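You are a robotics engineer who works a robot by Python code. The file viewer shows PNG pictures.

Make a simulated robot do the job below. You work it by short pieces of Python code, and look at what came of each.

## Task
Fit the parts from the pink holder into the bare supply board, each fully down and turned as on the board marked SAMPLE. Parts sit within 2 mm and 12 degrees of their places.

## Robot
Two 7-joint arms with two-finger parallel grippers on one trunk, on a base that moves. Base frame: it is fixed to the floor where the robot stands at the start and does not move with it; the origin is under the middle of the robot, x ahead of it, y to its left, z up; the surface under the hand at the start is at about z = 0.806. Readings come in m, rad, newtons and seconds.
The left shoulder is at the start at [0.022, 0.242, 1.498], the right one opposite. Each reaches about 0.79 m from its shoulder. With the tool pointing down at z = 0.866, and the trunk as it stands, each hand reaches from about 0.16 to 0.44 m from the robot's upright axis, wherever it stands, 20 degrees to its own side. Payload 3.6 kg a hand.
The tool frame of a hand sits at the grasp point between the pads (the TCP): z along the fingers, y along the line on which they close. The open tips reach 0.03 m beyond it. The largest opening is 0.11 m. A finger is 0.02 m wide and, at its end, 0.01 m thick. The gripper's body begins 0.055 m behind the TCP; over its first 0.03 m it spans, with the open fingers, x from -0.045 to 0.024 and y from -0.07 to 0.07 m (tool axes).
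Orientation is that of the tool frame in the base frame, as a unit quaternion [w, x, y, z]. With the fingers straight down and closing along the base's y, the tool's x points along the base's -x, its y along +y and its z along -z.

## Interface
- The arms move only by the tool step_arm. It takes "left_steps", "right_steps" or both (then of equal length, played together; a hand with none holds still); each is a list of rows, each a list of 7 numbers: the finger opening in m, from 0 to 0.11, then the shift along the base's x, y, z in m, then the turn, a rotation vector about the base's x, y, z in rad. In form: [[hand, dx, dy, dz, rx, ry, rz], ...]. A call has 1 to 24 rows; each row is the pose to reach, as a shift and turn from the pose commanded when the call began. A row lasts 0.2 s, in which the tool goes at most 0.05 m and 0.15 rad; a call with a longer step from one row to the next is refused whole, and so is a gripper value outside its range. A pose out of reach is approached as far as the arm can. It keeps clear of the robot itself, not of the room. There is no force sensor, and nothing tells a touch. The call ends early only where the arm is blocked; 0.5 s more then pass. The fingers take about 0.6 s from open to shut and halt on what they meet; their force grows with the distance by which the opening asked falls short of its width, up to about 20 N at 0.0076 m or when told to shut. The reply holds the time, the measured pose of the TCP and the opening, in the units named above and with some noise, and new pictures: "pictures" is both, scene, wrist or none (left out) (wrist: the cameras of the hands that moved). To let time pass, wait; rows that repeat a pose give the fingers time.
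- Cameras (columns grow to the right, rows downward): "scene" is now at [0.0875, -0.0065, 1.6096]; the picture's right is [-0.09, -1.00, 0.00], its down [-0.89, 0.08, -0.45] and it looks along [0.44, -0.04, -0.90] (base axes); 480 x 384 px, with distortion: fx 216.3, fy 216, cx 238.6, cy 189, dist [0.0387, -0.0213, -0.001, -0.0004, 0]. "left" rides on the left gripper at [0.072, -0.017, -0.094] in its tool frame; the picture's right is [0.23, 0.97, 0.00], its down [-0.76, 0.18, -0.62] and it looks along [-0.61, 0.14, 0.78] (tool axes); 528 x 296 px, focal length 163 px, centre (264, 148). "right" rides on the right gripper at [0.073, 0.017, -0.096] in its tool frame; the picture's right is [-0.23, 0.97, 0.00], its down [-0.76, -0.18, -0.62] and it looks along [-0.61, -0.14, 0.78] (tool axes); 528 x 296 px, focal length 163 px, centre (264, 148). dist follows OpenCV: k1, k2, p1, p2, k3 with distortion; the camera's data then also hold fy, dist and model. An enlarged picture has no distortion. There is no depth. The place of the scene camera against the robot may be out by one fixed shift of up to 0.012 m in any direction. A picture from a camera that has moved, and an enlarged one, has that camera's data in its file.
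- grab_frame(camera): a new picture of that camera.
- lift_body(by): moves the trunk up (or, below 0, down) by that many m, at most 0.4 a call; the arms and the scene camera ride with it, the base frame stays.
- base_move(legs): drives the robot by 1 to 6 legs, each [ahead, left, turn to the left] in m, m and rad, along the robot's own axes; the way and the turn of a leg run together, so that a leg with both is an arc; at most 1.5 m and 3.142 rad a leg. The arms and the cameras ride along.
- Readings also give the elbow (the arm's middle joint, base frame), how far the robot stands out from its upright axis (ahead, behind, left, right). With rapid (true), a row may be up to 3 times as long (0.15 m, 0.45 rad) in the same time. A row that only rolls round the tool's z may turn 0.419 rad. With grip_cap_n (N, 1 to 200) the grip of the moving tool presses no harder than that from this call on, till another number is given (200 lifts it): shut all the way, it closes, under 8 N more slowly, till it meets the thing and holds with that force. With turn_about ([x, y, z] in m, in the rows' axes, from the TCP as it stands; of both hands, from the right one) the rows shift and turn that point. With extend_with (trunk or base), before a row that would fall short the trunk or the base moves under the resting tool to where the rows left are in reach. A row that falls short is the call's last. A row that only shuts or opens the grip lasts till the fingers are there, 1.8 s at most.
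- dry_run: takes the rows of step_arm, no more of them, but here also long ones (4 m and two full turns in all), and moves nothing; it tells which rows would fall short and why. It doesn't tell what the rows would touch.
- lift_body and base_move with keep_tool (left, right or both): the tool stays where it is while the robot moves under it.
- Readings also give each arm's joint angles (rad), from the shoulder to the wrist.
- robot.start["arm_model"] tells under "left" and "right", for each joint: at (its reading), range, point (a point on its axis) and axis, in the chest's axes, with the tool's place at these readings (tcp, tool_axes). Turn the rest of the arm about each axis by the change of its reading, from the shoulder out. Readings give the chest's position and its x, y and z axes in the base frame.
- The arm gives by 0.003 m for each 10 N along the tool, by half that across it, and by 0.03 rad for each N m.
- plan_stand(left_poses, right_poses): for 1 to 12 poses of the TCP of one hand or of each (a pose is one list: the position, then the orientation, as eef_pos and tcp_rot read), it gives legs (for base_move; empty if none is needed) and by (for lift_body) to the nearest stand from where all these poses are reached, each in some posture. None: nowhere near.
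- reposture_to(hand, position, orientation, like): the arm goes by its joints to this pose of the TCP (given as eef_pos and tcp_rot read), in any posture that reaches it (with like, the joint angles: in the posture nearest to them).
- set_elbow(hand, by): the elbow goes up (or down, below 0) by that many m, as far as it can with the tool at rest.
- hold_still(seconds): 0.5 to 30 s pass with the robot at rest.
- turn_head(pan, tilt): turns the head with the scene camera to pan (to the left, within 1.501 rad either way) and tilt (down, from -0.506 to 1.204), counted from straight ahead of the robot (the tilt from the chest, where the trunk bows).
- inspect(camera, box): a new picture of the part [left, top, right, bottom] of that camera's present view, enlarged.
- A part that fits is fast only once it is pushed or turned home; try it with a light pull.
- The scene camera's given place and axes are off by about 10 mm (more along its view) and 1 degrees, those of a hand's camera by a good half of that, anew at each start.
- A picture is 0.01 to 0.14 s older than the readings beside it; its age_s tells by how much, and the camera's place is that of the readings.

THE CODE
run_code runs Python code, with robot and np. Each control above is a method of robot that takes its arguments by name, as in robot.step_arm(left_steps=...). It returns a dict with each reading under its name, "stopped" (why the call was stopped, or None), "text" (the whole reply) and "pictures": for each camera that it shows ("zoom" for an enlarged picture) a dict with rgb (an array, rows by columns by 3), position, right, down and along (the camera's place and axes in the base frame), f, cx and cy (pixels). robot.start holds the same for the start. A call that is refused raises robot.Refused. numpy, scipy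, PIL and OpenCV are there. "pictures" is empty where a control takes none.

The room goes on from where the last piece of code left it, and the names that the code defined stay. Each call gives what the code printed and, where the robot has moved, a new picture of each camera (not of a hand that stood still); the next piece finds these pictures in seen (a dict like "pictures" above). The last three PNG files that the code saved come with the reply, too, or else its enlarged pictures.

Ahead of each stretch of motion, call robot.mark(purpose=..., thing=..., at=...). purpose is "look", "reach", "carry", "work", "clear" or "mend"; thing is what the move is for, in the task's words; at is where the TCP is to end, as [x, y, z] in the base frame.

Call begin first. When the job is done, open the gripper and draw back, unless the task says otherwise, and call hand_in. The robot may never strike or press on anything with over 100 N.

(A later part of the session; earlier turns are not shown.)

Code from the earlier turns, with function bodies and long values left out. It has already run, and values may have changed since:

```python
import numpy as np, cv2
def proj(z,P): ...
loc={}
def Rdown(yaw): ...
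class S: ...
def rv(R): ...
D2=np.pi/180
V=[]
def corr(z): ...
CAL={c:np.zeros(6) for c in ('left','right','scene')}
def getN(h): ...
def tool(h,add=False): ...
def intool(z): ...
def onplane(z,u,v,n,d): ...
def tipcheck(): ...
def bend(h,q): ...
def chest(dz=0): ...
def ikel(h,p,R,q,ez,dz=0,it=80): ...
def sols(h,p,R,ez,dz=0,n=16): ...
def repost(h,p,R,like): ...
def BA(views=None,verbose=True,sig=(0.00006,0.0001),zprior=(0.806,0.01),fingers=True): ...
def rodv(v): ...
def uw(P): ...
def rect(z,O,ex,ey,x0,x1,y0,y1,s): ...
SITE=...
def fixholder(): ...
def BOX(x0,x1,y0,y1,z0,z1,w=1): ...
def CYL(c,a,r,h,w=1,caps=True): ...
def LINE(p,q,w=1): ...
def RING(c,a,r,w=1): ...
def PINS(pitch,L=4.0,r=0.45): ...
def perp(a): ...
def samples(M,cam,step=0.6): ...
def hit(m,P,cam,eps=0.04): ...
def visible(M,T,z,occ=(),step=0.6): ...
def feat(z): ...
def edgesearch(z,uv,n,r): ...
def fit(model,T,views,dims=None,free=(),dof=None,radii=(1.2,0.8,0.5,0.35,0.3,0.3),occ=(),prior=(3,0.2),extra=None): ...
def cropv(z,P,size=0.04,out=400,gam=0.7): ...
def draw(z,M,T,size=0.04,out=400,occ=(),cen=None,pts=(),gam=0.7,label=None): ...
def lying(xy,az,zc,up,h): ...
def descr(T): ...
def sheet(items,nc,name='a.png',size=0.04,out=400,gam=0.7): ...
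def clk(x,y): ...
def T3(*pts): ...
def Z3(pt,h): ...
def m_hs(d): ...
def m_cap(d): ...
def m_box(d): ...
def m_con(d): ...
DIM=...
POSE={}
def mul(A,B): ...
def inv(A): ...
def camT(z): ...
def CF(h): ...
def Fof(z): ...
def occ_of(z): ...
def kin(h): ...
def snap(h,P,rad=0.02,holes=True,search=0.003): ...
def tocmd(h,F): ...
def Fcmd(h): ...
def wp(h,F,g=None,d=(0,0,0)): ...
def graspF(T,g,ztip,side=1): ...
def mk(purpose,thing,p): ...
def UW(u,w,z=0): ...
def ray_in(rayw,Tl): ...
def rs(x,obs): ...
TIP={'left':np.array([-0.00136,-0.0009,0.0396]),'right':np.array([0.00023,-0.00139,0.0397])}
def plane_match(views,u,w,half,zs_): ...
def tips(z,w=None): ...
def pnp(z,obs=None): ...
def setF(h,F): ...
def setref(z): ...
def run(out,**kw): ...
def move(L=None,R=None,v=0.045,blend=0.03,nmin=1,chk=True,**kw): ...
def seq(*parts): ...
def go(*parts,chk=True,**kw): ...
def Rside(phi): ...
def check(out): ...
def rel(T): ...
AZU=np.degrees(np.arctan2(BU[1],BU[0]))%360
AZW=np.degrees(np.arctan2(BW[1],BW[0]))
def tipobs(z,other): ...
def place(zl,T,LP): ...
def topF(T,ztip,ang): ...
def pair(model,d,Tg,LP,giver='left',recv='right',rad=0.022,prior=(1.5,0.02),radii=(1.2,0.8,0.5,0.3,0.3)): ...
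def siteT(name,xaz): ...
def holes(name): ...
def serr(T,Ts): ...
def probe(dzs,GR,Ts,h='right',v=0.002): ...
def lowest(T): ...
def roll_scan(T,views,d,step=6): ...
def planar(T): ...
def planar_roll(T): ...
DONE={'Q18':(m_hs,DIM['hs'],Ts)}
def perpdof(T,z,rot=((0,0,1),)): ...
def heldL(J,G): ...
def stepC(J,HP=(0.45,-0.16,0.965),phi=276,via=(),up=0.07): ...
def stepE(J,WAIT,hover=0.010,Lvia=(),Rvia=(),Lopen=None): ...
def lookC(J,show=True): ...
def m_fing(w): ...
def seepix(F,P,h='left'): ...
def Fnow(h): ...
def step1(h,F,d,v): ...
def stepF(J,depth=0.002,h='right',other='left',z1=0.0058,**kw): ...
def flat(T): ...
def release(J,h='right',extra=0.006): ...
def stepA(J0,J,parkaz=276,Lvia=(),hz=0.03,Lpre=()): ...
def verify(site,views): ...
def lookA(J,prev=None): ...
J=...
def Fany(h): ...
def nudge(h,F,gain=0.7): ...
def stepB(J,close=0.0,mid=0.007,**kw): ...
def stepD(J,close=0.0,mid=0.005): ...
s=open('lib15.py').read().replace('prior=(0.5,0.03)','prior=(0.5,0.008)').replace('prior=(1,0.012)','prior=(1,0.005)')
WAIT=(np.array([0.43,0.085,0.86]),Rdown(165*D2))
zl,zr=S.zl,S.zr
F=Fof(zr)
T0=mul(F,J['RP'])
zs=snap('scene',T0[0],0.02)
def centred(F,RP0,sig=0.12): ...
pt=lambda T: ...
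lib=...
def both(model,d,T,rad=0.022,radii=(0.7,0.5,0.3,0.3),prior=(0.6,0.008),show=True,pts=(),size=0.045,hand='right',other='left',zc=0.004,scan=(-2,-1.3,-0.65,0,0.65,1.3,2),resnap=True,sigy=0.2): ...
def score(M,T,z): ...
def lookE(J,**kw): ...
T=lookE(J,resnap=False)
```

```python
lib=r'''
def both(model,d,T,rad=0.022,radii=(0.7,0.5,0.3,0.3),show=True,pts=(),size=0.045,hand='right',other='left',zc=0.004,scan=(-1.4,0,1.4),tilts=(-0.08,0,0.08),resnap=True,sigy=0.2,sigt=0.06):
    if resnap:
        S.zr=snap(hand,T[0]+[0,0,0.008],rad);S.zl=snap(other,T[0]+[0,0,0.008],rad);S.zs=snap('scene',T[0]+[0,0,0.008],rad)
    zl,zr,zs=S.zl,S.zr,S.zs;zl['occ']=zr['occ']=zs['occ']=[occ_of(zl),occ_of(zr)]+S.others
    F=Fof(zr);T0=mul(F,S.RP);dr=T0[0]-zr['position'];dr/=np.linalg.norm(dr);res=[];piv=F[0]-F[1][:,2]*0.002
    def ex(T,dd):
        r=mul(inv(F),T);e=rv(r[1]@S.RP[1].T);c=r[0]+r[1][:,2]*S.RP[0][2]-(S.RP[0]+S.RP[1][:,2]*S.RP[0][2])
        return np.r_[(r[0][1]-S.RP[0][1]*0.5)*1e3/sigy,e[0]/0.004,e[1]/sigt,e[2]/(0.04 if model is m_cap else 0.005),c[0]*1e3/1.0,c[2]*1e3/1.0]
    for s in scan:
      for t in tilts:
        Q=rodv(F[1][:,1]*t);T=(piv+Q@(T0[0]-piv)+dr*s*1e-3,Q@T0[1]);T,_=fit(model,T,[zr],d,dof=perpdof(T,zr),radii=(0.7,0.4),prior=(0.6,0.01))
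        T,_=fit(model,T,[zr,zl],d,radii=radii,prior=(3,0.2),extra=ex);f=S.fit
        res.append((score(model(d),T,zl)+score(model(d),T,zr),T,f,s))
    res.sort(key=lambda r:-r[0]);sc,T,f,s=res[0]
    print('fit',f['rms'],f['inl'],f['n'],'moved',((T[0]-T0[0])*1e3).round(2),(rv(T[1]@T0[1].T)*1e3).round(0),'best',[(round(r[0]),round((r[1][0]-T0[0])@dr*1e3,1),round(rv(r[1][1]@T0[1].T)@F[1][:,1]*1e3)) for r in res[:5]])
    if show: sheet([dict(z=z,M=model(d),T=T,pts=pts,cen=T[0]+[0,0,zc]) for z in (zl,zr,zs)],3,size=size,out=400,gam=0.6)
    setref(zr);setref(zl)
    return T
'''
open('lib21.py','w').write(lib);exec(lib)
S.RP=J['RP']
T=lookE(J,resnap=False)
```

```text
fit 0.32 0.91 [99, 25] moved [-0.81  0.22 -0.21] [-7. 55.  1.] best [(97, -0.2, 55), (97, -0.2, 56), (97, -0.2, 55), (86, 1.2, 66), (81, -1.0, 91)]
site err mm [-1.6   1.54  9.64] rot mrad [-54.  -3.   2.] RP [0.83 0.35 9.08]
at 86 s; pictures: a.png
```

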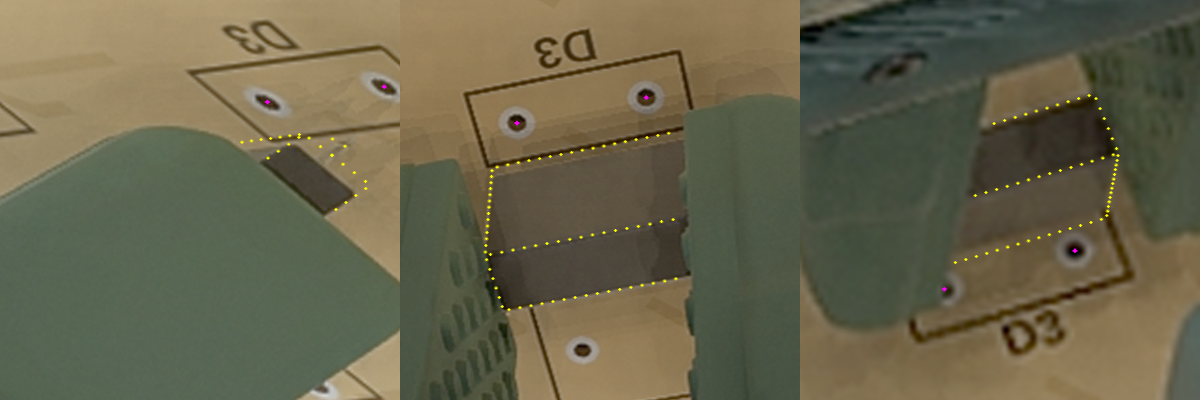

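```python
T=stepF(J,tilts=(0,-0.04))
```

```text
site err mm [-0.29 -0.43  5.48] rot mrad [-9. -0. -4.]
    site err mm [ 0.27 -0.02  2.55] rot mrad [ 1.  6. -4.]
right holes 39 rms 0.07 kin err [ 0.47 -1.71  0.91] [1.3 2.4 1. ]
left holes 67 rms 0.09 kin err [-0.46 -0.64  0.66] [-0.6  0.2 -3.2]
fit 0.3 0.91 [93, 28] moved [-0.12 -0.09 -0.52] [-6. 43.  2.] best [(100, 0.4, 43), (100, 0.4, 44), (94, -0.1, 38), (93, -0.0, 39), (81, -1.5, 22)]
site err mm [ 0.28 -0.15 -0.93] rot mrad [-43.   5.  -2.] RP [1.   0.27 9.59]
lag [ 0.01 -0.43  1.58]
at 89 s; pictures: scene, right, a.png
```

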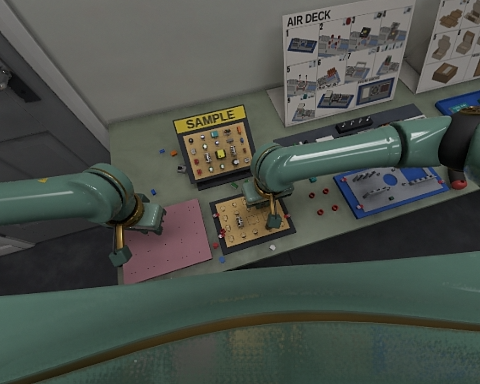

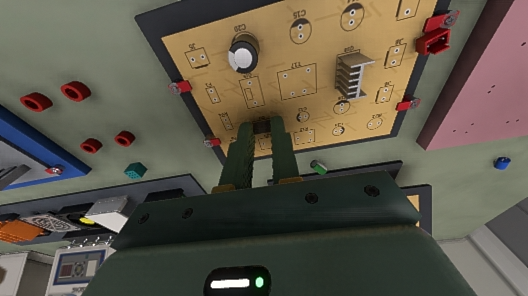

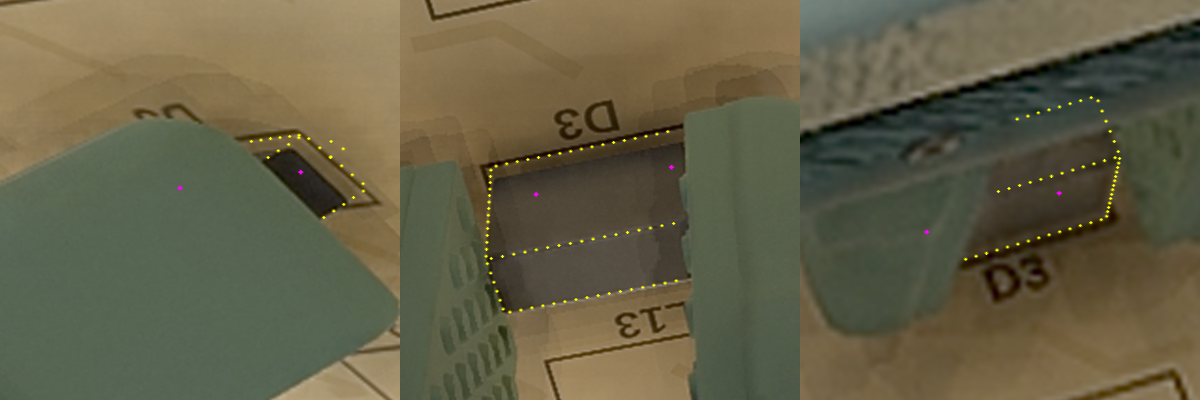

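```python
parts,F=release(J);go(*parts)
Ts=J['Ts'];vs=[snap(c,Ts[0]+[0,0,0.008],0.02) for c in ('left','right','scene')];setref(vs[1])
for v in vs: v['occ']=vs[0]['occ'][:1]+vs[1]['occ'][:1]
Tq,vs=verify('D3',vs)
Tq2,d=fit(m_box,Tq,vs,J['d'],free=['W','D','H'],radii=(0.9,0.6,0.4,0.3));print(serr(Tq2,Ts),d,S.fit['inl'])
sheet([dict(z=v,M=M,T=Ts) for M in (None,m_box(J['d'])) for v in vs],3,size=0.03,out=400,gam=0.6)
```

```text
R t 90.2 err [ 1.8 -0.1 -0.5] [ -1. -12.   2.] grip 0.023 q [ 1.2  0.5 -1.8  2.   1.4 -1.7  1.9]
left holes 70 rms 0.08 kin err [-0.54 -0.67  0.73] [-0.6  0.1 -3.2]
right holes 43 rms 0.07 kin err [ 0.31 -0.64  0.35] [-0.5  0.7 -1. ]
D3 site err mm [-0.09 -0.3  -0.68] rot mrad [-61.  38.  17.] 0.82 [156, 157, 117]
site err mm [-0.15 -0.03 -1.14] rot mrad [-31.  41.  20.] {'W': 17.952273367781245, 'D': 5.905298946878512, 'H': 13.43598608892922, 'P': 12, 'L': 4.5} 0.9
at 90 s; pictures: scene, right, a.png
```

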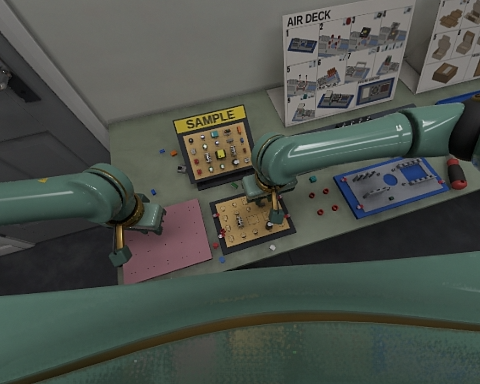

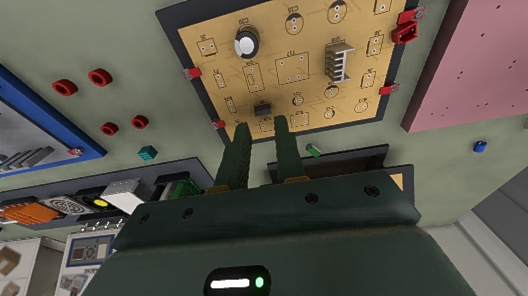

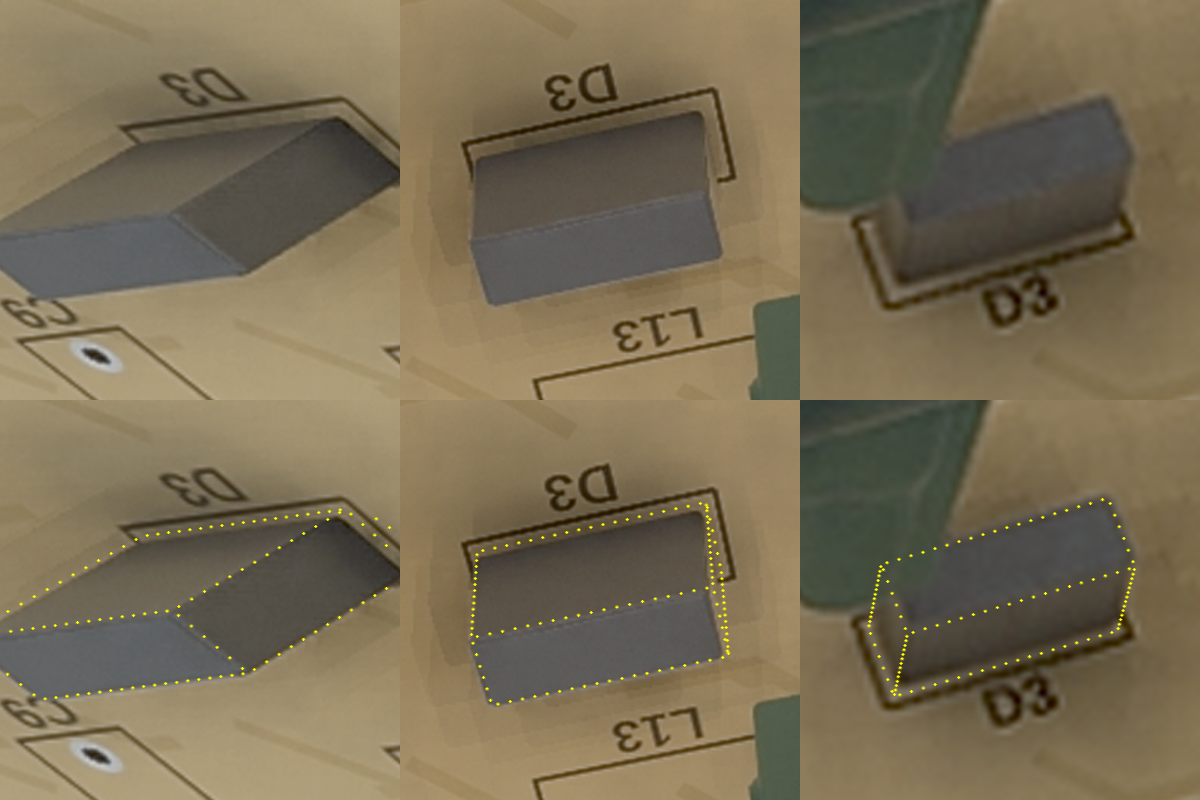

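```python
WV=[pnp(corr(v)) for v in V]
def bestviews(P,n=4,minang=12):
    c=[]
    for i,z in enumerate(WV):
        uv=proj(z,P);H,W=z['rgb'].shape[:2];d=(P-z['position'])@z['along'];s=z['f']/d*1e-3
        if d<0 or not(12*s<uv[0]<W-12*s and 12*s<uv[1]<H-12*s): continue
        pa=z['rgb'][int(uv[1]-8*s):int(uv[1]+8*s),int(uv[0]-8*s):int(uv[0]+8*s)].astype(float)
        if pa.mean(2).std()<9: continue
        c.append((z['f']/np.linalg.norm(P-z['position']),i))
    out=[]
    for s,i in sorted(c,reverse=True):
        d=WV[i]['position']-P;d/=np.linalg.norm(d)
        if all(d@e<np.cos(minang*D2) for _,e in out): out.append((i,d))
    return [i for i,_ in out][:n]
it=[]
for n in ('redB','RV4','whA','whB'):
    P=loc[n]+[-0.002,-0.003,-0.002];ii=bestviews(P,5);print(n,ii)
    it+=[dict(z=WV[i],cen=P,label=f'{n} {i}') for i in (ii+[ii[0]]*5)[:5]]
sheet(it,5,size=0.04,out=280)
```

```text
redB [18, 13, 26, 63, 48]
RV4 [47, 48, 63, 10, 45]
whA [48, 0, 6, 45, 3]
whB [16, 52, 9]
at 90 s; pictures: a.png
```

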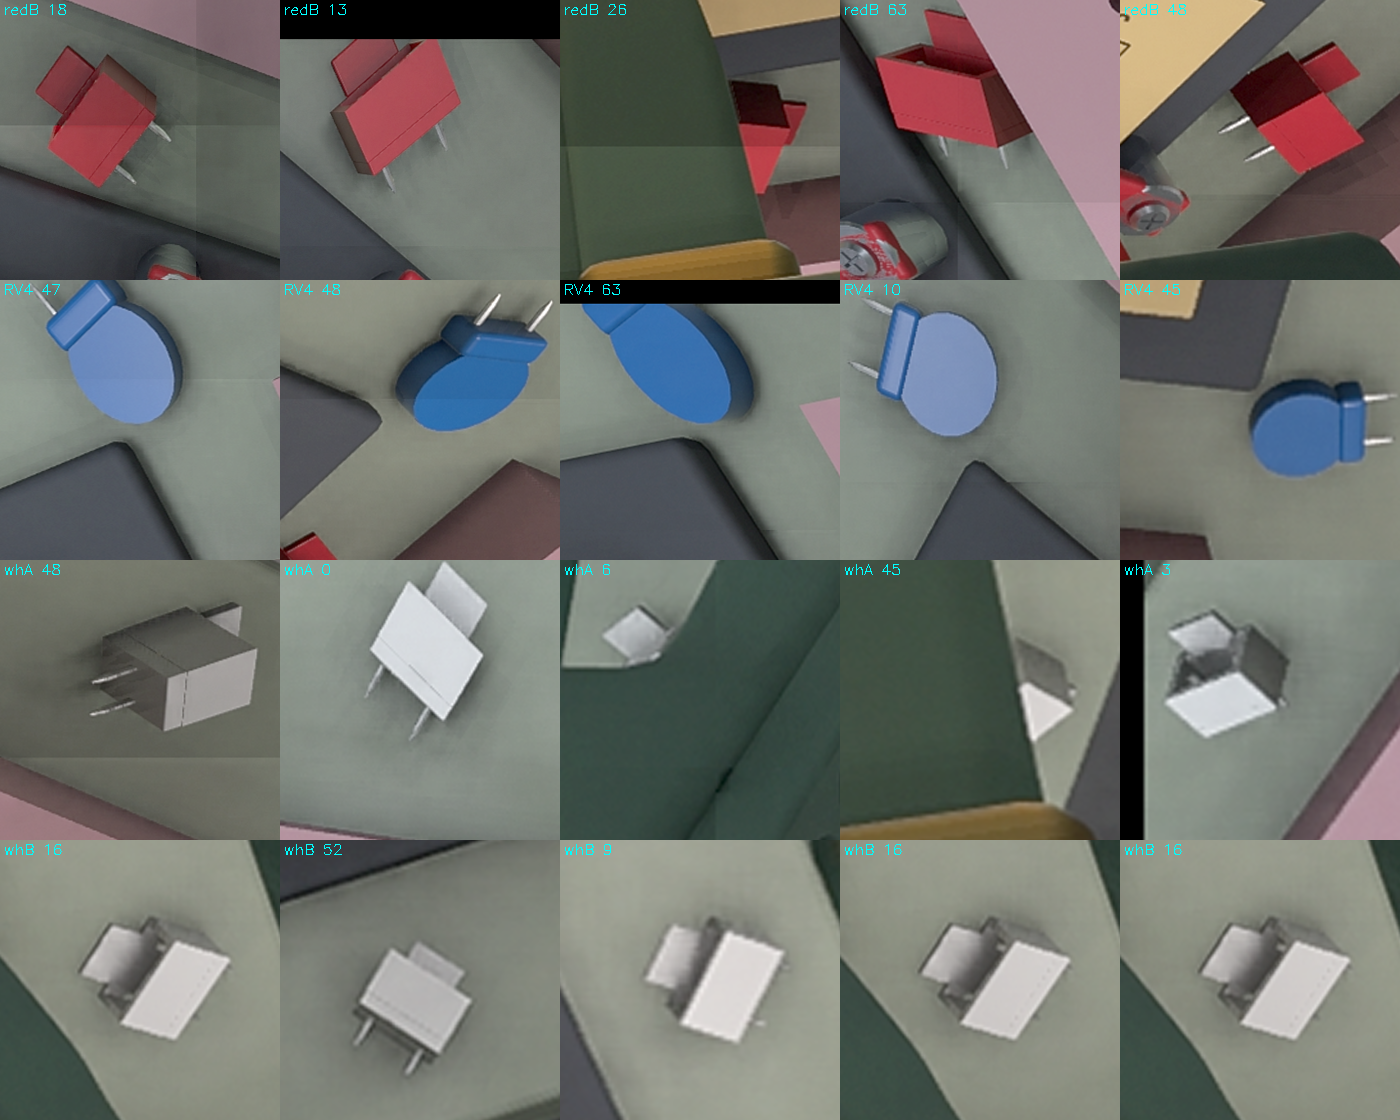

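```python
def frompins(a,b,L=4.5,upsign=None,zc=None):
    "pose from the two pin tips a,b (x from a to b) of a lying part; zaz = azimuth of its top"
    x=(b-a)/np.linalg.norm(b-a);return x
print('redB');a=T3((135,182),(393,192),(947,157),(1219,132));b=T3((171,140),(445,148),(1007,167),(1245,161))
c1=T3((100,187),(372,175),(897,126),(1265,137));c2=T3((50,145),(345,123),(877,57),(1322,107));c3=T3((144,120),(461,102),(997,148),(1303,173))
print('RV4');r1=T3((850,363),(1397,396),(500,295));r2=T3((864,299),(1391,440),(551,300))
print('whA');w1=T3((92,683),(409,740));w2=T3((90,714),(365,699))
print('whB');w3=T3((354,1044),(766,1023));w4=T3((405,1073),(790,965))
def initly(a,b,L,zc,up,toward):
    m=(a+b)/2;x=b-a;n=np.array([x[1],-x[0]]);n/=np.linalg.norm(n)
    if n@(np.array(toward[:2])-m[:2])>0: n=-n
    az=np.degrees(np.arctan2(n[1],n[0]));return lying(m[:2]-n*L*1e-3,az,zc,up,0)
DIM['con'].update(W=13,D=9,H=9,t=1.1,tw=4,ty0=3.3,ty1=4.45,tz0=1,tz1=14)
ZT=0.7995
def m_rv(d): return [BOX(-d['W']/2,d['W']/2,-d['D']/2,d['D']/2,0,d['H'],0.5),CYL([0,-d['t']/2,d['zc']],[0,1,0],d['r'],d['t'])]+PINS(7.5,d['L'])
DIM['rv']=dict(W=11.5,D=5,H=3.5,t=5,r=7,zc=9.5,L=4.5)
it=[]
for n,(p,q),ii,m,k,zc,up,free in [('redB',(a,b),[18,13,63,48,10],m_con,'con',0.0045,-90,['W','D','H','tz1']),('RV4',(r1,r2),[47,48,63,10,45],m_rv,'rv',0.0025,90,['W','D','H','t','r','zc']),('whA',(w1,w2),[48,0,3],m_con,'con',0.0045,-90,[]),('whB',(w3,w4),[16,52,9],m_con,'con',0.0045,-90,[])]:
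    T=initly(p,q,4.5,(p[2]+q[2])/2,up,loc[n]);vs=[WV[i] for i in ii]
    T,d=fit(m,T,vs,DIM[k],radii=(1.5,1,0.7));T,d=fit(m,T,vs,DIM[k],free=free,radii=(0.8,0.6,0.4,0.3,0.3));print(n,descr(T),{a:round(b,2) for a,b in d.items()},S.fit['inl']);POSE[n]=T;DIM[k]=d
    it+=[dict(z=v,M=m(d),T=T) for v in vs[:3]]
sheet(it,6,size=0.03,out=250)
```

```text
redB
[384.5 -62.7 804.4] [0.1  0.18 0.26 0.13]
[386.5 -54.8 804.4] [0.21 0.22 0.08 0.11]
[379.4 -63.5 809.9] [0.23 0.72 0.36 0.53]
[371.5 -61.6 809.6] [0.6  1.15 0.79 1.01]
[382.2 -51.7 809.4] [0.98 0.43 0.68 0.11]
RV4
[326.8 -75.4 803.5] [0.3  0.24 0.11]
[324.2 -68.1 803. ] [0.19 0.22 0.23]
whA
[318.   61.8 800.9] [1.64 1.64]
[318.1  54.6 808.1] [1.52 1.52]
whB
[ 337.4 -193.3  804.1] [0.18 0.18]
[ 332.2 -199.4  803.7] [0.18 0.18]
redB base [ 0.3812 -0.0577  0.8044] pins az -14.1 el 0.2 up -90.0 {'W': 13.01, 'D': 8.89, 'H': 8.97, 't': 1.1, 'tw': 4, 'ty0': 3.3, 'ty1': 4.45, 'tz0': 1, 'tz1': 13.96, 'L': 4.5} 0.86
RV4 base [ 0.3297 -0.0703  0.8032] pins az -158.2 el 1.3 up 90.3 {'W': 10.38, 'D': 4.99, 'H': 3.04, 't': 4.5, 'r': 6.97, 'zc': 8.84, 'L': 4.5} 0.93
whA base [0.3135 0.0585 0.8049] pins az 2.5 el 1.1 up -97.8 {'W': 13.01, 'D': 8.89, 'H': 8.97, 't': 1.1, 'tw': 4, 'ty0': 3.3, 'ty1': 4.45, 'tz0': 1, 'tz1': 13.96, 'L': 4.5} 0.59
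whB base [ 0.3378 -0.1992  0.8044] pins az 135.7 el 0.7 up -90.0 {'W': 13.01, 'D': 8.89, 'H': 8.97, 't': 1.1, 'tw': 4, 'ty0': 3.3, 'ty1': 4.45, 'tz0': 1, 'tz1': 13.96, 'L': 4.5} 0.95
at 90 s; pictures: a.png
```

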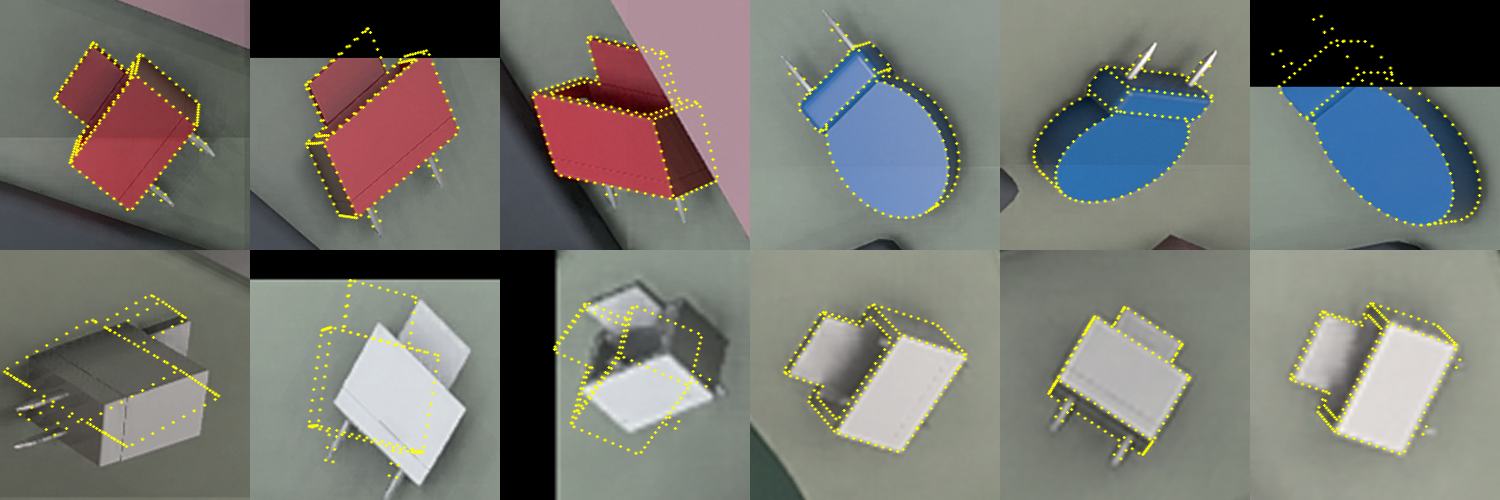

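```python
T=lying(np.array([0.3180,0.0582])-0.0045*np.array([np.cos(-25*D2),np.sin(-25*D2)]),-25,0.8044,-90,0)
res=[]
for dx in (-2,0,2):
  for dy in (-2,0,2):
    Tt,_=fit(m_con,(T[0]+[dx*1e-3,dy*1e-3,0],T[1]),[WV[i] for i in (48,0,3)],DIM['con'],dof=planar(T),radii=(1.5,1,0.7,0.4,0.3));res.append((S.fit['inl'],Tt))
b=max(res,key=lambda r:r[0]);POSE['whA']=b[1];print('whA',descr(b[1]),b[0])
ZT=0.7999
T=POSE['redA'];T,_=fit(m_con,T,[WV[i] for i in (0,8,10,13,18,48,63)],DIM['con'],radii=(0.6,0.4,0.3));print(descr(T),S.fit['inl'],uw(T[0]),T[1][:,2])
JR=dict(name='red socket J8',m=m_con,d=DIM['con'],T=T,site='J8',xaz=AZU-90,size=0.035,top=14)
x=T[1][:,0];az=np.arctan2(x[1],x[0]);G=(T[0]+[0,0,0.0033],Rdown(az));print(np.degrees(az)%360)
mk('reach',JR['name'],wp('right',G,None,(0,0,0.02))[0])
F=Fcmd('right')
move(R=[wp('right',(F[0]+[0,0.01,0.012],F[1])),wp('right',G,0.017,(0.005,-0.01,0.04)),wp('right',G,0.017,(0,0,0.02))],blend=0.015)
zr=snap('right',T[0]+[0,0,0.008],0.02);setref(zr);zl=snap('left',T[0]+[0,0,0.008],0.02);setref(zl);zl['occ']=zr['occ']=[occ_of(zr)]+S.others
T2,_=fit(m_con,T,[zr,zl],DIM['con'],radii=(0.8,0.5,0.3));print(descr(T2),S.fit['inl'],((T2[0]-T[0])*1e3).round(2),T2[1][:,2]);JR['T']=T2
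sheet([dict(z=z,M=m_con(DIM['con']),T=T2,pts=tips(zr)) for z in (zl,zr)],2,size=0.04,out=450)
```

```text
whA base [0.3138 0.06   0.8044] pins az -23.3 el -0.0 up -90.0 0.93
base [ 0.4043 -0.0817  0.8164] pins az -159.1 el -88.8 up -93.4 0.9 [-15.92760517  22.63790365] [0.01964571 0.00749826 0.99977889]
294.24696393045264
R t 94.2 err [-1.3 -1.3 -0.4] [-5. -3.  1.] grip 0.0171 q [ 1.1  0.1 -1.8  1.8  1.5 -1.7  0.3]
right holes 29 rms 0.06 kin err [-0.05 -0.51  0.59] [-0.5  0.3 -1.5]
left holes 61 rms 0.08 kin err [-0.5  -0.65  0.69] [-0.7  0.2 -3.1]
base [ 0.4043 -0.0816  0.8164] pins az -163.1 el -88.7 up -97.1 0.88 [-0.05  0.06  0.03] [0.02157909 0.00657153 0.99974555]
at 94 s; pictures: scene, right, a.png
```

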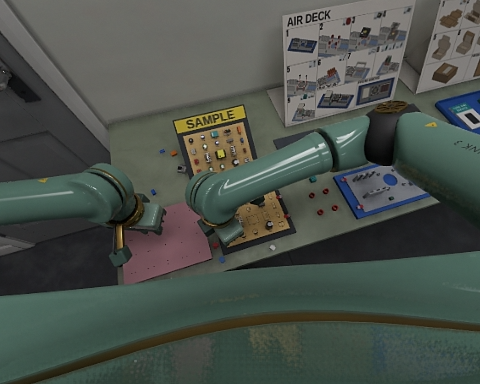

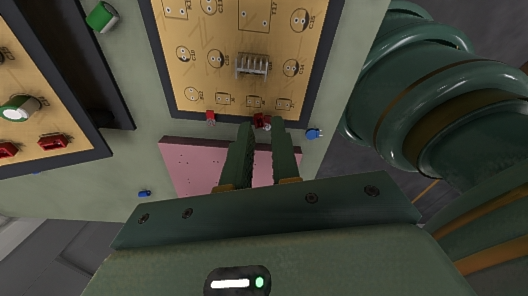

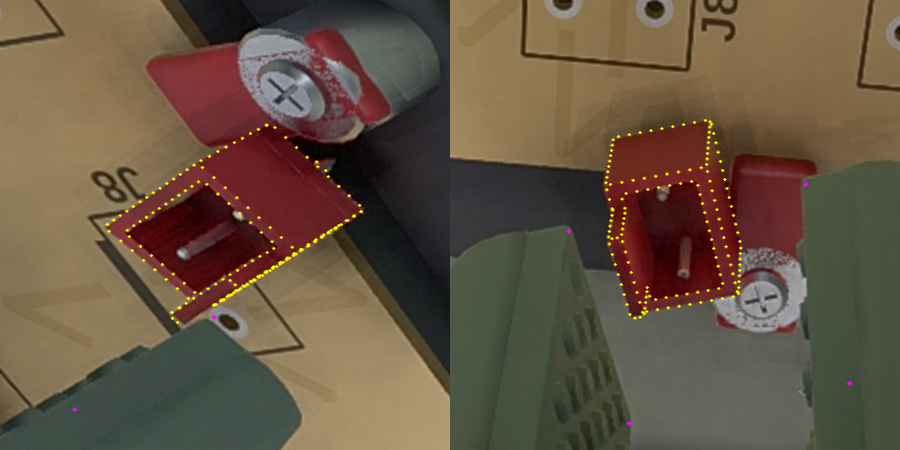

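```python
J=JR;T=J['T'];G=topF(T,3.3,0);G=(G[0],Rdown(np.arctan2(G[1][1,0],G[1][0,0])))
mk('reach',J['name'],tocmd('right',G)[0])
step1('right',G,(0,0,0.009),0.01);F=Fnow('right');print(((F[0]-G[0])*1e3).round(2));nudge('right',F)
go(dict(R=[wp('right',G)],v=0.005),('grip',{'right':0.0},1))
F=Fnow('right');print('F-G',((F[0]-G[0])*1e3).round(2));setF('right',F)
assert 0.007<S.r['right_grip_width']<0.010
S.RP=mul(inv(F),T);e=rv(S.RP[1]@np.diag([1,-1,-1.]).T);S.RP=(S.RP[0]*[1,0,1],rodv([0,e[1],0])@np.diag([1,-1,-1.]));print(rel(S.RP))
Ts=J['Ts']=siteT(J['site'],J['xaz']);GR=mul(Ts,inv(S.RP))
mk('carry',J['name']+' to J8',tocmd('right',GR)[0])
move(R=[wp('right',F,None,(0,0,0.012)),wp('right',GR,None,(0,0,0.014)),wp('right',GR,None,(0,0,0.010))],blend=0.006)
T=lookE(J,tilts=(-0.05,0,0.05),scan=(-0.8,0,0.8))
```

```text
[0.08 0.42 9.52]
R t 96.6 err [ 0.6 -0.5  0.6] [-2.  1. -2.] grip 0.0086 q [ 1.1  0.1 -1.9  1.8  1.5 -1.7  0.2]
F-G [ 0.31  0.02 -0.4 ]
[-0.12  0.    2.9 ] rot [[1.0, 0.0, 0.005], [0.0, -1.0, 0.0], [0.005, 0.0, -1.0]]
R t 100.3 err [ 1.2 -0.5 -0.6] [ 7. -2. -0.] grip 0.0083 q [ 1.1  0.1 -1.8  1.8  1.5 -1.7  2. ]
right holes 54 rms 0.09 kin err [ 0.56 -1.44 -0.02] [0.5 0.6 2.2]
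left holes 60 rms 0.08 kin err [-0.51 -0.67  0.78] [-0.6  0.1 -3.2]
fit 0.41 0.84 [122, 0] moved [ 0.47  0.11 -0.7 ] [ 0. -9.  1.] best [(74, 0.8, -8), (74, 0.8, -8), (64, 0.9, -8), (64, 0.9, -8), (64, 0.9, -8)]
site err mm [-3.45 -0.85  9.08] rot mrad [-4. 12.  3.] RP [-0.6   0.05  3.6 ]
at 100 s; pictures: scene, right, a.png
```

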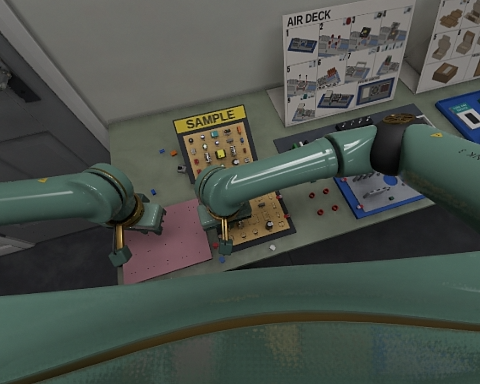

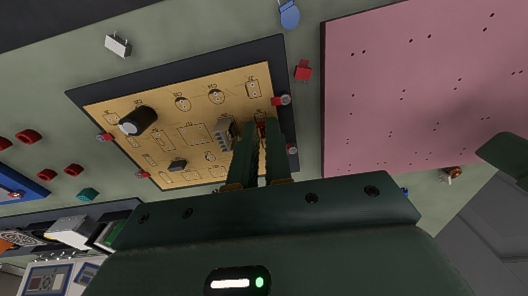

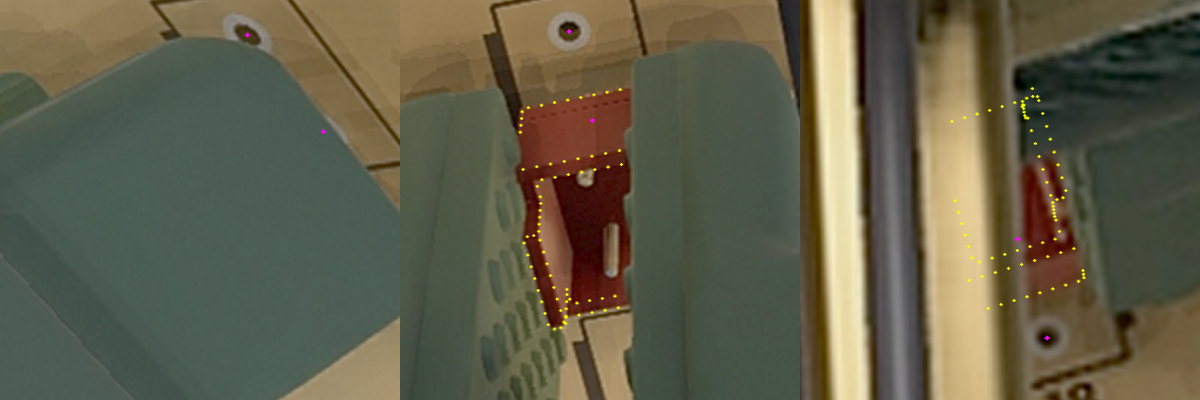

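```python
Fl,Fr=Fcmd('left'),Fcmd('right')
for h in ('left','right'):
    e=np.r_[TIP[h][:2],0];CAL[h][:3]+=getN(h)[1].T@(-e);TIP[h]=TIP[h]-e
setF('left',Fl);setF('right',Fr)
S.RP=(np.array([-0.00015,0,0.00295]),rodv([0,0.003,0])@np.diag([1,-1,-1.]))
lib=r'''
def stepF(J,depth=0.002,h='right',z1=0.0058):
    Ts=J['Ts'];GR=mul(Ts,inv(S.RP));mk('work','press '+J['name']+' into '+J['site'],tocmd(h,GR)[0])
    def err():
        F=Fnow(h);e=mul(inv(Ts),mul(F,S.RP));print('   ',serr(mul(F,S.RP),Ts));return F,e[0]*1e3
    step1(h,GR,(0,0,z1),0.004);F,e=err();nudge(h,F)
    if np.hypot(*e[:2])>0.7 and e[2]>4.7:
        step1(h,GR,(0,0,0.005),0.003);F,e=err();nudge(h,F,0.5)
    step1(h,GR,(0,0,0.002),0.002);F,e=err()
    if e[2]>3.1 or np.hypot(*e[:2])>1.1: print('NOT IN');return False
    c=Fcmd(h);step1(h,(np.r_[c[0][:2]-0.4*(F[0]-GR[0])[:2],GR[0][2]],GR[1]),(0,0,-depth),0.003)
    F,e=err();J['Fp']=F;print('lag',((F[0]-Fcmd(h)[0])*1e3).round(2));return abs(e[2])<0.7
'''
open('lib22.py','w').write(lib);exec(lib)
ok=stepF(J);print(ok)
zr=snap('right',J['Ts'][0],0.02);sheet([dict(z=zr,M=m_con(J['d']),T=mul(Fof(zr),S.RP))],1,size=0.035,out=400)
```

```text
site err mm [0.44 0.33 6.11] rot mrad [ 6.  1. -6.]
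    site err mm [-0.48  0.46  1.39] rot mrad [-3.  3.  3.]
    site err mm [-0.49  0.3   0.04] rot mrad [-2.  4.  3.]
lag [ 0.72 -0.42  2.04]
True
right holes 48 rms 0.09 kin err [ 0.34 -1.78  0.41] [ 0.5  1.3 -0.7]
at 103 s; pictures: scene, right, a.png
```

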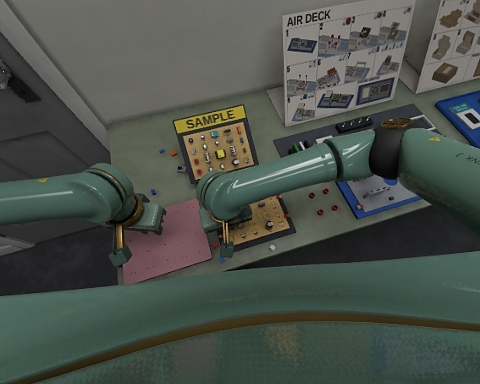

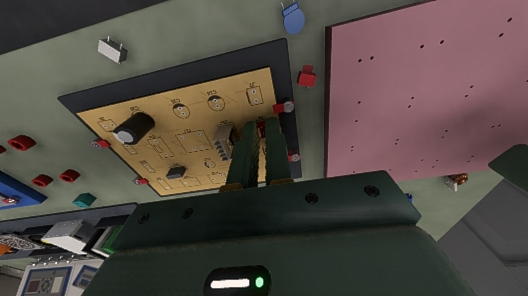

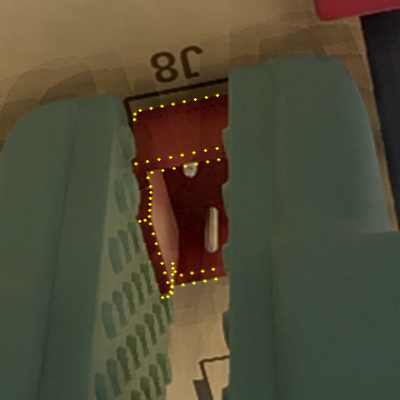

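```python
lib=r'''
def verify(site,views):
    m,d,Ts=DONE[site];occ=[o for o in S.others if o[1] is not Ts]+[([BOX(-20,20,-20,20,-8,1.8,0)],Ts)]
    vs=[dict(z,occ=list(z.get('occ',[]))+occ) for z in views]
    try:
        T,_=fit(m,Ts,vs,d,radii=(0.9,0.6,0.4,0.3),prior=(1,0.01));print(site,serr(T,Ts),S.fit['inl'],S.fit['n'])
    except ValueError: T=Ts;print(site,'not seen')
    return T,vs
def stepA(J0,J,parkaz=276,Lvia=(),hz=0.03,Lpre=(),park=(0.45,-0.34,1.0),Rvia=None):
    G=graspF(J['T'],J['g'],J['zt'],J.get('side',1));PARK=(np.array(park),Rdown(parkaz*D2))
    parts,F=release(J0);go(*parts)
    S.vprev=[snap(c,J0['Ts'][0]+[0,0,0.008],0.018) for c in ('right','left')];setref(S.vprev[0])
    for v in S.vprev: v['occ']=[occ_of(u) for u in S.vprev]
    S.Tprev,S.vprev=verify(J0['site'],S.vprev);S.Jprev=J0
    return stepA2(J,PARK,Lvia,hz,Lpre,Rvia)
def stepA2(J,PARK,Lvia=(),hz=0.03,Lpre=(),Rvia=None):
    G=graspF(J['T'],J['g'],J['zt'],J.get('side',1));F=Fcmd('right')
    mk('reach',J['name'],wp('left',G,None,(0,0,hz))[0])
    go(dict(R=([wp('right',F,None,(0,-0.04,0.06))] if Rvia is None else list(Rvia))+[wp('right',PARK,J['Ropen'])],L=list(Lpre)),dict(L=list(Lvia)+[wp('left',G,J['Lopen'],(0,0,hz+0.025)),wp('left',G,J['Lopen'],(0,0,hz))]))
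    return lookA(J)
def lookA(J,prev=True):
    T0=J['T'];z=snap('left',T0[0]+T0[1][:,2]*0.006,0.022);setref(z);z['occ']=z['occ']+S.others
    T,_=fit(J['m'],T0,[z],J['d'],dof=planar_roll(T0) if J['m'] is m_cap else planar(T0),radii=(1.2,0.8,0.5,0.3,0.3));print(descr(T),'moved',((T[0]-T0[0])*1e3).round(2),S.fit['inl'],S.fit['n'])
    J['T']=T;J['zA']=z;it=[dict(z=z,M=J['m'](J['d']),T=T,pts=tips(z),size=0.05)]
    if prev: it+=[dict(z=v,M=S.Jprev['m'](S.Jprev['d']),T=S.Tprev) for v in S.vprev]
    sheet(it,3,size=0.04,out=400)
def Rside(phi,side=1):
    "tool z level toward azimuth phi, tool x down (side=1) or up (-1)"
    z=np.array([np.cos(phi),np.sin(phi),0]);x=np.array([0,0,-1.*side]);return np.column_stack([x,np.cross(z,x),z])
def stepC(J,HP=(0.45,-0.16,0.965),phi=276,via=(),up=0.07,look=True):
    LP=J['LP'];RL=Rside(phi*D2,J.get('side',1));FL=(np.array(HP)-RL@LP[0],RL);Tp=mul(FL,LP)
    if 'Rang' in J: x=Tp[1]@[np.cos(J['Rang']*D2),np.sin(J['Rang']*D2),0];az=np.arctan2(x[1],x[0])
    else: az=J['Raz']*D2
    FR=(np.array(HP)+[0,0,J['top']*1e-3+0.012],Rdown(az));print('R az',np.degrees(az)%360)
    F0=Fcmd('left');mk('carry',J['name']+', upright to the right hand',tocmd('left',FL)[0])
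    go(dict(L=[wp('left',F0,None,(0,0,up))]+list(via)+[wp('left',FL)],R=[wp('right',FR,J['Ropen'])]))
    return lookC(J)
'''
open('lib23.py','w').write(lib);exec(lib)
J0=J;T=POSE['RV4'];T=lying(T[0][:2],-158.2,0.8031,90,0)
J=dict(name='blue varistor RV4',m=m_rv,d=DIM['rv'],T=T,g=9.6,zt=ZT+0.0009,top=16,side=-1,Rang=0,Lopen=0.021,Ropen=0.014,Rz=11.0,site='RV4',xaz=AZW,size=0.04)
stepA(J0,J,parkaz=200,Lpre=[wp('left',(np.array([0.41,0.08,0.87]),Rdown(90*D2)))],hz=0.03)
```

```text
R t 104.3 err [-1.5 -0.6 -2.1] [2. 0. 0.] grip 0.0142 q [ 1.1  0.2 -1.8  1.8  1.5 -1.8  2.1]
right holes 59 rms 0.08 kin err [ 0.38 -2.25  1.  ] [ 0.6  1.2 -0.3]
left holes 59 rms 0.09 kin err [ 0.62 -1.85  0.74] [-0.7  0.2 -3.2]
J8 site err mm [-0.2  -0.01 -0.03] rot mrad [ 4. -2.  5.] 0.93 [161, 176]
left hand would fall short: row 21, 22, 23, 24 (row 21: the arm would meet the robot's body; short by 0.02 m and 0.14 rad; the last pose is in reach with the trunk moved by 0.15 m; with extend_with the robot looks for a place from which the rows are in reach)
Traceback (most recent call last):
  File "code76", line 42, in <module>
    stepA(J0,J,parkaz=200,Lpre=[wp('left',(np.array([0.41,0.08,0.87]),Rdown(90*D2)))],hz=0.03)
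    ~~~~~^^^^^^^^^^^^^^^^^^^^^^^^^^^^^^^^^^^^^^^^^^^^^^^^^^^^^^^^^^^^^^^^^^^^^^^^^^^^^^^^^^^^^
RuntimeError: dry run
at 104 s; pictures: scene, right, 1593_zoom.png, 1594_zoom.png, 1595_zoom.png
```

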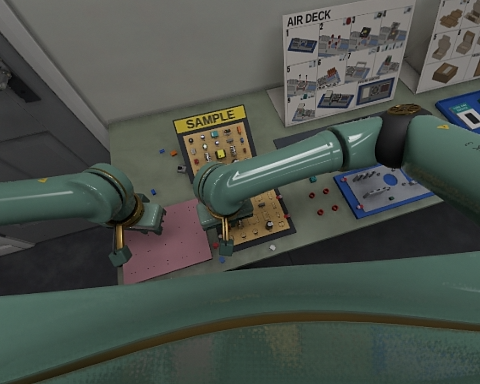

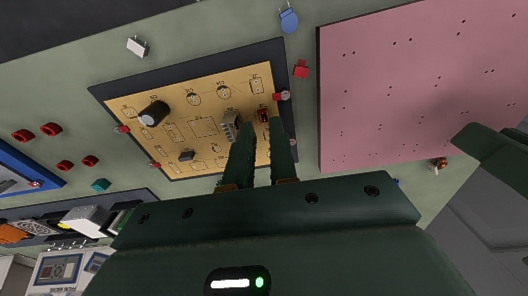

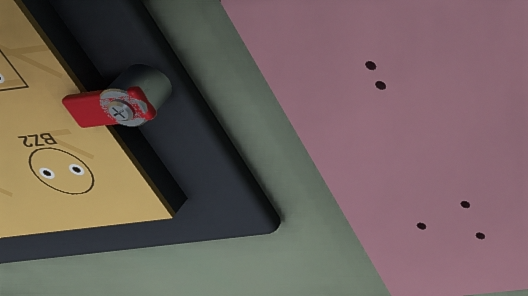

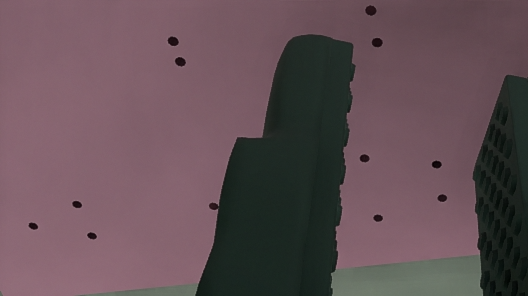

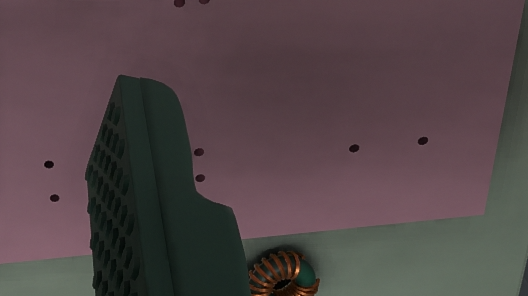

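```python
JRV=J
WV=[pnp(corr(v)) for v in V]
it=[]
loc['blueB']=np.array([0.719,0.073,0.805]);loc['orange']=np.array([0.70,0.036,0.805])
for n in ('grA','grB','blueA','tor','BZ'):
    P=loc[n]+[-0.001,-0.002,-0.002];ii=bestviews(P,4);print(n,ii)
    it+=[dict(z=WV[i],cen=P,label=f'{n} {i}') for i in (ii+[ii[0]]*4)[:4]] if ii else []
sheet(it,4,size=0.05,out=280)
```

```text
grA [53, 46, 18, 10]
grB [34, 53, 18, 13]
blueA [49, 70, 1]
tor [49, 71, 21, 70]
BZ [0, 3, 20, 2]
at 104 s; pictures: a.png
```

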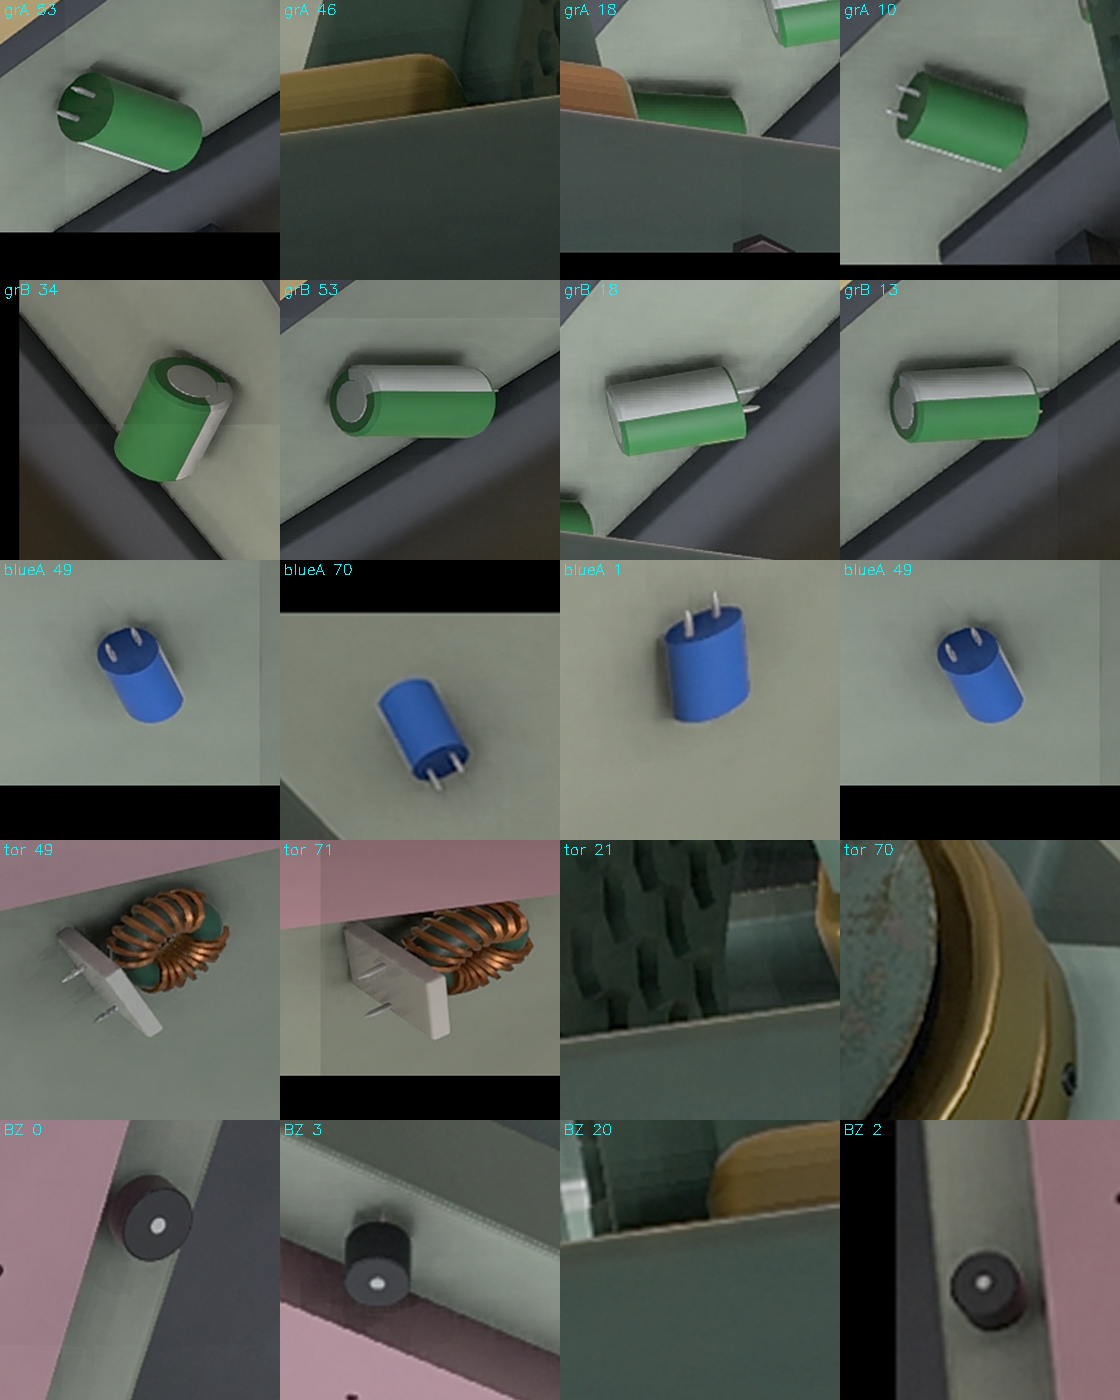

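```python
DIM['gr']=dict(r=6.2,H=20,ri=3.8,sa=0.72,P=5,L=4.5);DIM['bl']=dict(r=4.95,H=16,ri=3,sa=0.72,P=5,L=4.5)
def m_tor(d): return [BOX(-d['W']/2,d['W']/2,-d['D']/2,d['D']/2,0,d['H']),dict(CYL([0,-4,d['zc']],[0,1,0],d['r'],8),w=0)]+PINS(12,d['L'])
DIM['tor']=dict(W=22,D=14,H=3,zc=13,r=10,L=4.5)
def m_bz(d): return [CYL([0,0,0],[0,0,1],d['r'],d['H']),RING([0,0,d['H']+0.02],[0,0,1],d['ri'])]+PINS(7.6,d['L'])
DIM['bz']=dict(r=6,H=9,ri=1.2,L=4.5)
def msearch(m,T,vs,d,rng_=(-2,0,2),azs=(0,),dof=planar):
    res=[]
    for dx in rng_:
        for dy in rng_:
            for a in azs:
                T0=(T[0]+[dx*1e-3,dy*1e-3,0],rodv([0,0,a*D2])@T[1])
                Tt,_=fit(m,T0,vs,d,dof=dof(T0),radii=(1.5,1,0.7,0.4));res.append((sum(score(m(d),Tt,z) for z in vs),Tt))
    return max(res,key=lambda r:r[0])[1]
it=[]
for n,k,ii,xy,az in [('grA','gr',[53,10,0,1],[0.549,-0.178],197),('grB','gr',[34,53,18,13],[0.548,-0.136],50),('blueA','bl',[49,70,1],[0.571,0.103],200)]:
    d=DIM[k];vs=[WV[i] for i in ii];T=msearch(m_cap,lying(xy,az,ZT+d['r']*1e-3,0,d['H']),vs,d)
    T=roll_scan(T,vs,d);T,d=fit(m_cap,T,vs,d,free=['r','H','ri','sa'],radii=(1,0.7,0.5,0.3,0.3));print(n,descr(T),{a:round(b,2) for a,b in d.items()},S.fit['inl']);POSE[n]=T;DIM[k]=d
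    it+=[dict(z=v,M=m_cap(d),T=T,cen=T[0]+T[1][:,2]*0.008) for v in vs[:3]]
vs=[WV[i] for i in (49,71,1,2,3)]
p1=T3((60,982),(358,980));p2=T3((94,1023),(364,1017))
T=initly(p1,p2,4.5,(p1[2]+p2[2])/2,90,loc['tor']+[-0.005,0.01,0]);T,d=fit(m_tor,T,vs,DIM['tor'],free=['W','D','H'],radii=(1.5,1,0.7,0.5,0.3,0.3));print('tor',descr(T),d,S.fit['inl']);POSE['tor']=T;DIM['tor']=d
it+=[dict(z=v,M=m_tor(d),T=T,cen=T[0]+T[1][:,2]*0.008,pts=[T[0]+T[1]@[0.011*np.cos(a),0,0.013+0.011*np.sin(a)] for a in np.arange(0,6.2,0.5)]) for v in vs[:3]]
b=T3((157,1226),(377,1283),(983,1282));vs=[WV[i] for i in (0,3,2)]
T,d=fit(m_bz,(b-[0,0,0.009],np.eye(3)),vs,DIM['bz'],free=['r','H','ri'],radii=(1,0.7,0.5,0.3));print('BZ',T[0],T[1][:,2],d,S.fit['inl']);POSE['BZ']=T;DIM['bz']=d
it+=[dict(z=v,M=m_bz(d),T=T) for v in vs]
sheet(it,6,size=0.04,out=260)
```

```text
grA base [ 0.5362 -0.1806  0.8064] pins az -160.8 el 1.1 up -70.2 {'r': 6.19, 'H': 19.65, 'ri': 3.8, 'sa': 0.68, 'P': 5, 'L': 4.5} 0.81
grB base [ 0.5512 -0.1257  0.8062] pins az 52.8 el 2.1 up -107.6 {'r': 6.37, 'H': 18.64, 'ri': 4.36, 'sa': 0.82, 'P': 5, 'L': 4.5} 0.58
blueA base [0.5622 0.1012 0.8054] pins az -157.8 el 0.7 up 101.4 {'r': 4.76, 'H': 16.0, 'ri': 3.0, 'sa': 0.4, 'P': 5, 'L': 4.5} 0.86
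[526.9 129.9 808.8] [0.06 0.06]
[539.4 138.4 808. ] [0.07 0.07]
tor base [0.5309 0.1382 0.8073] pins az -57.8 el 9.3 up 90.4 {'W': 19.63203142524376, 'D': 13.383682982978453, 'H': 2.8233520650459827, 'zc': 13, 'r': 10, 'L': 4.5} 0.93
[373.6 187.6 813.9] [0.08 0.05 0.03]
BZ [0.37341467 0.18755145 0.80438955] [0.01552213 0.0257641  0.99954753] {'r': 5.820564701558889, 'H': 9.364183573514474, 'ri': 1.1566570649797103, 'L': 4.5} 0.94
at 104 s; pictures: a.png
```

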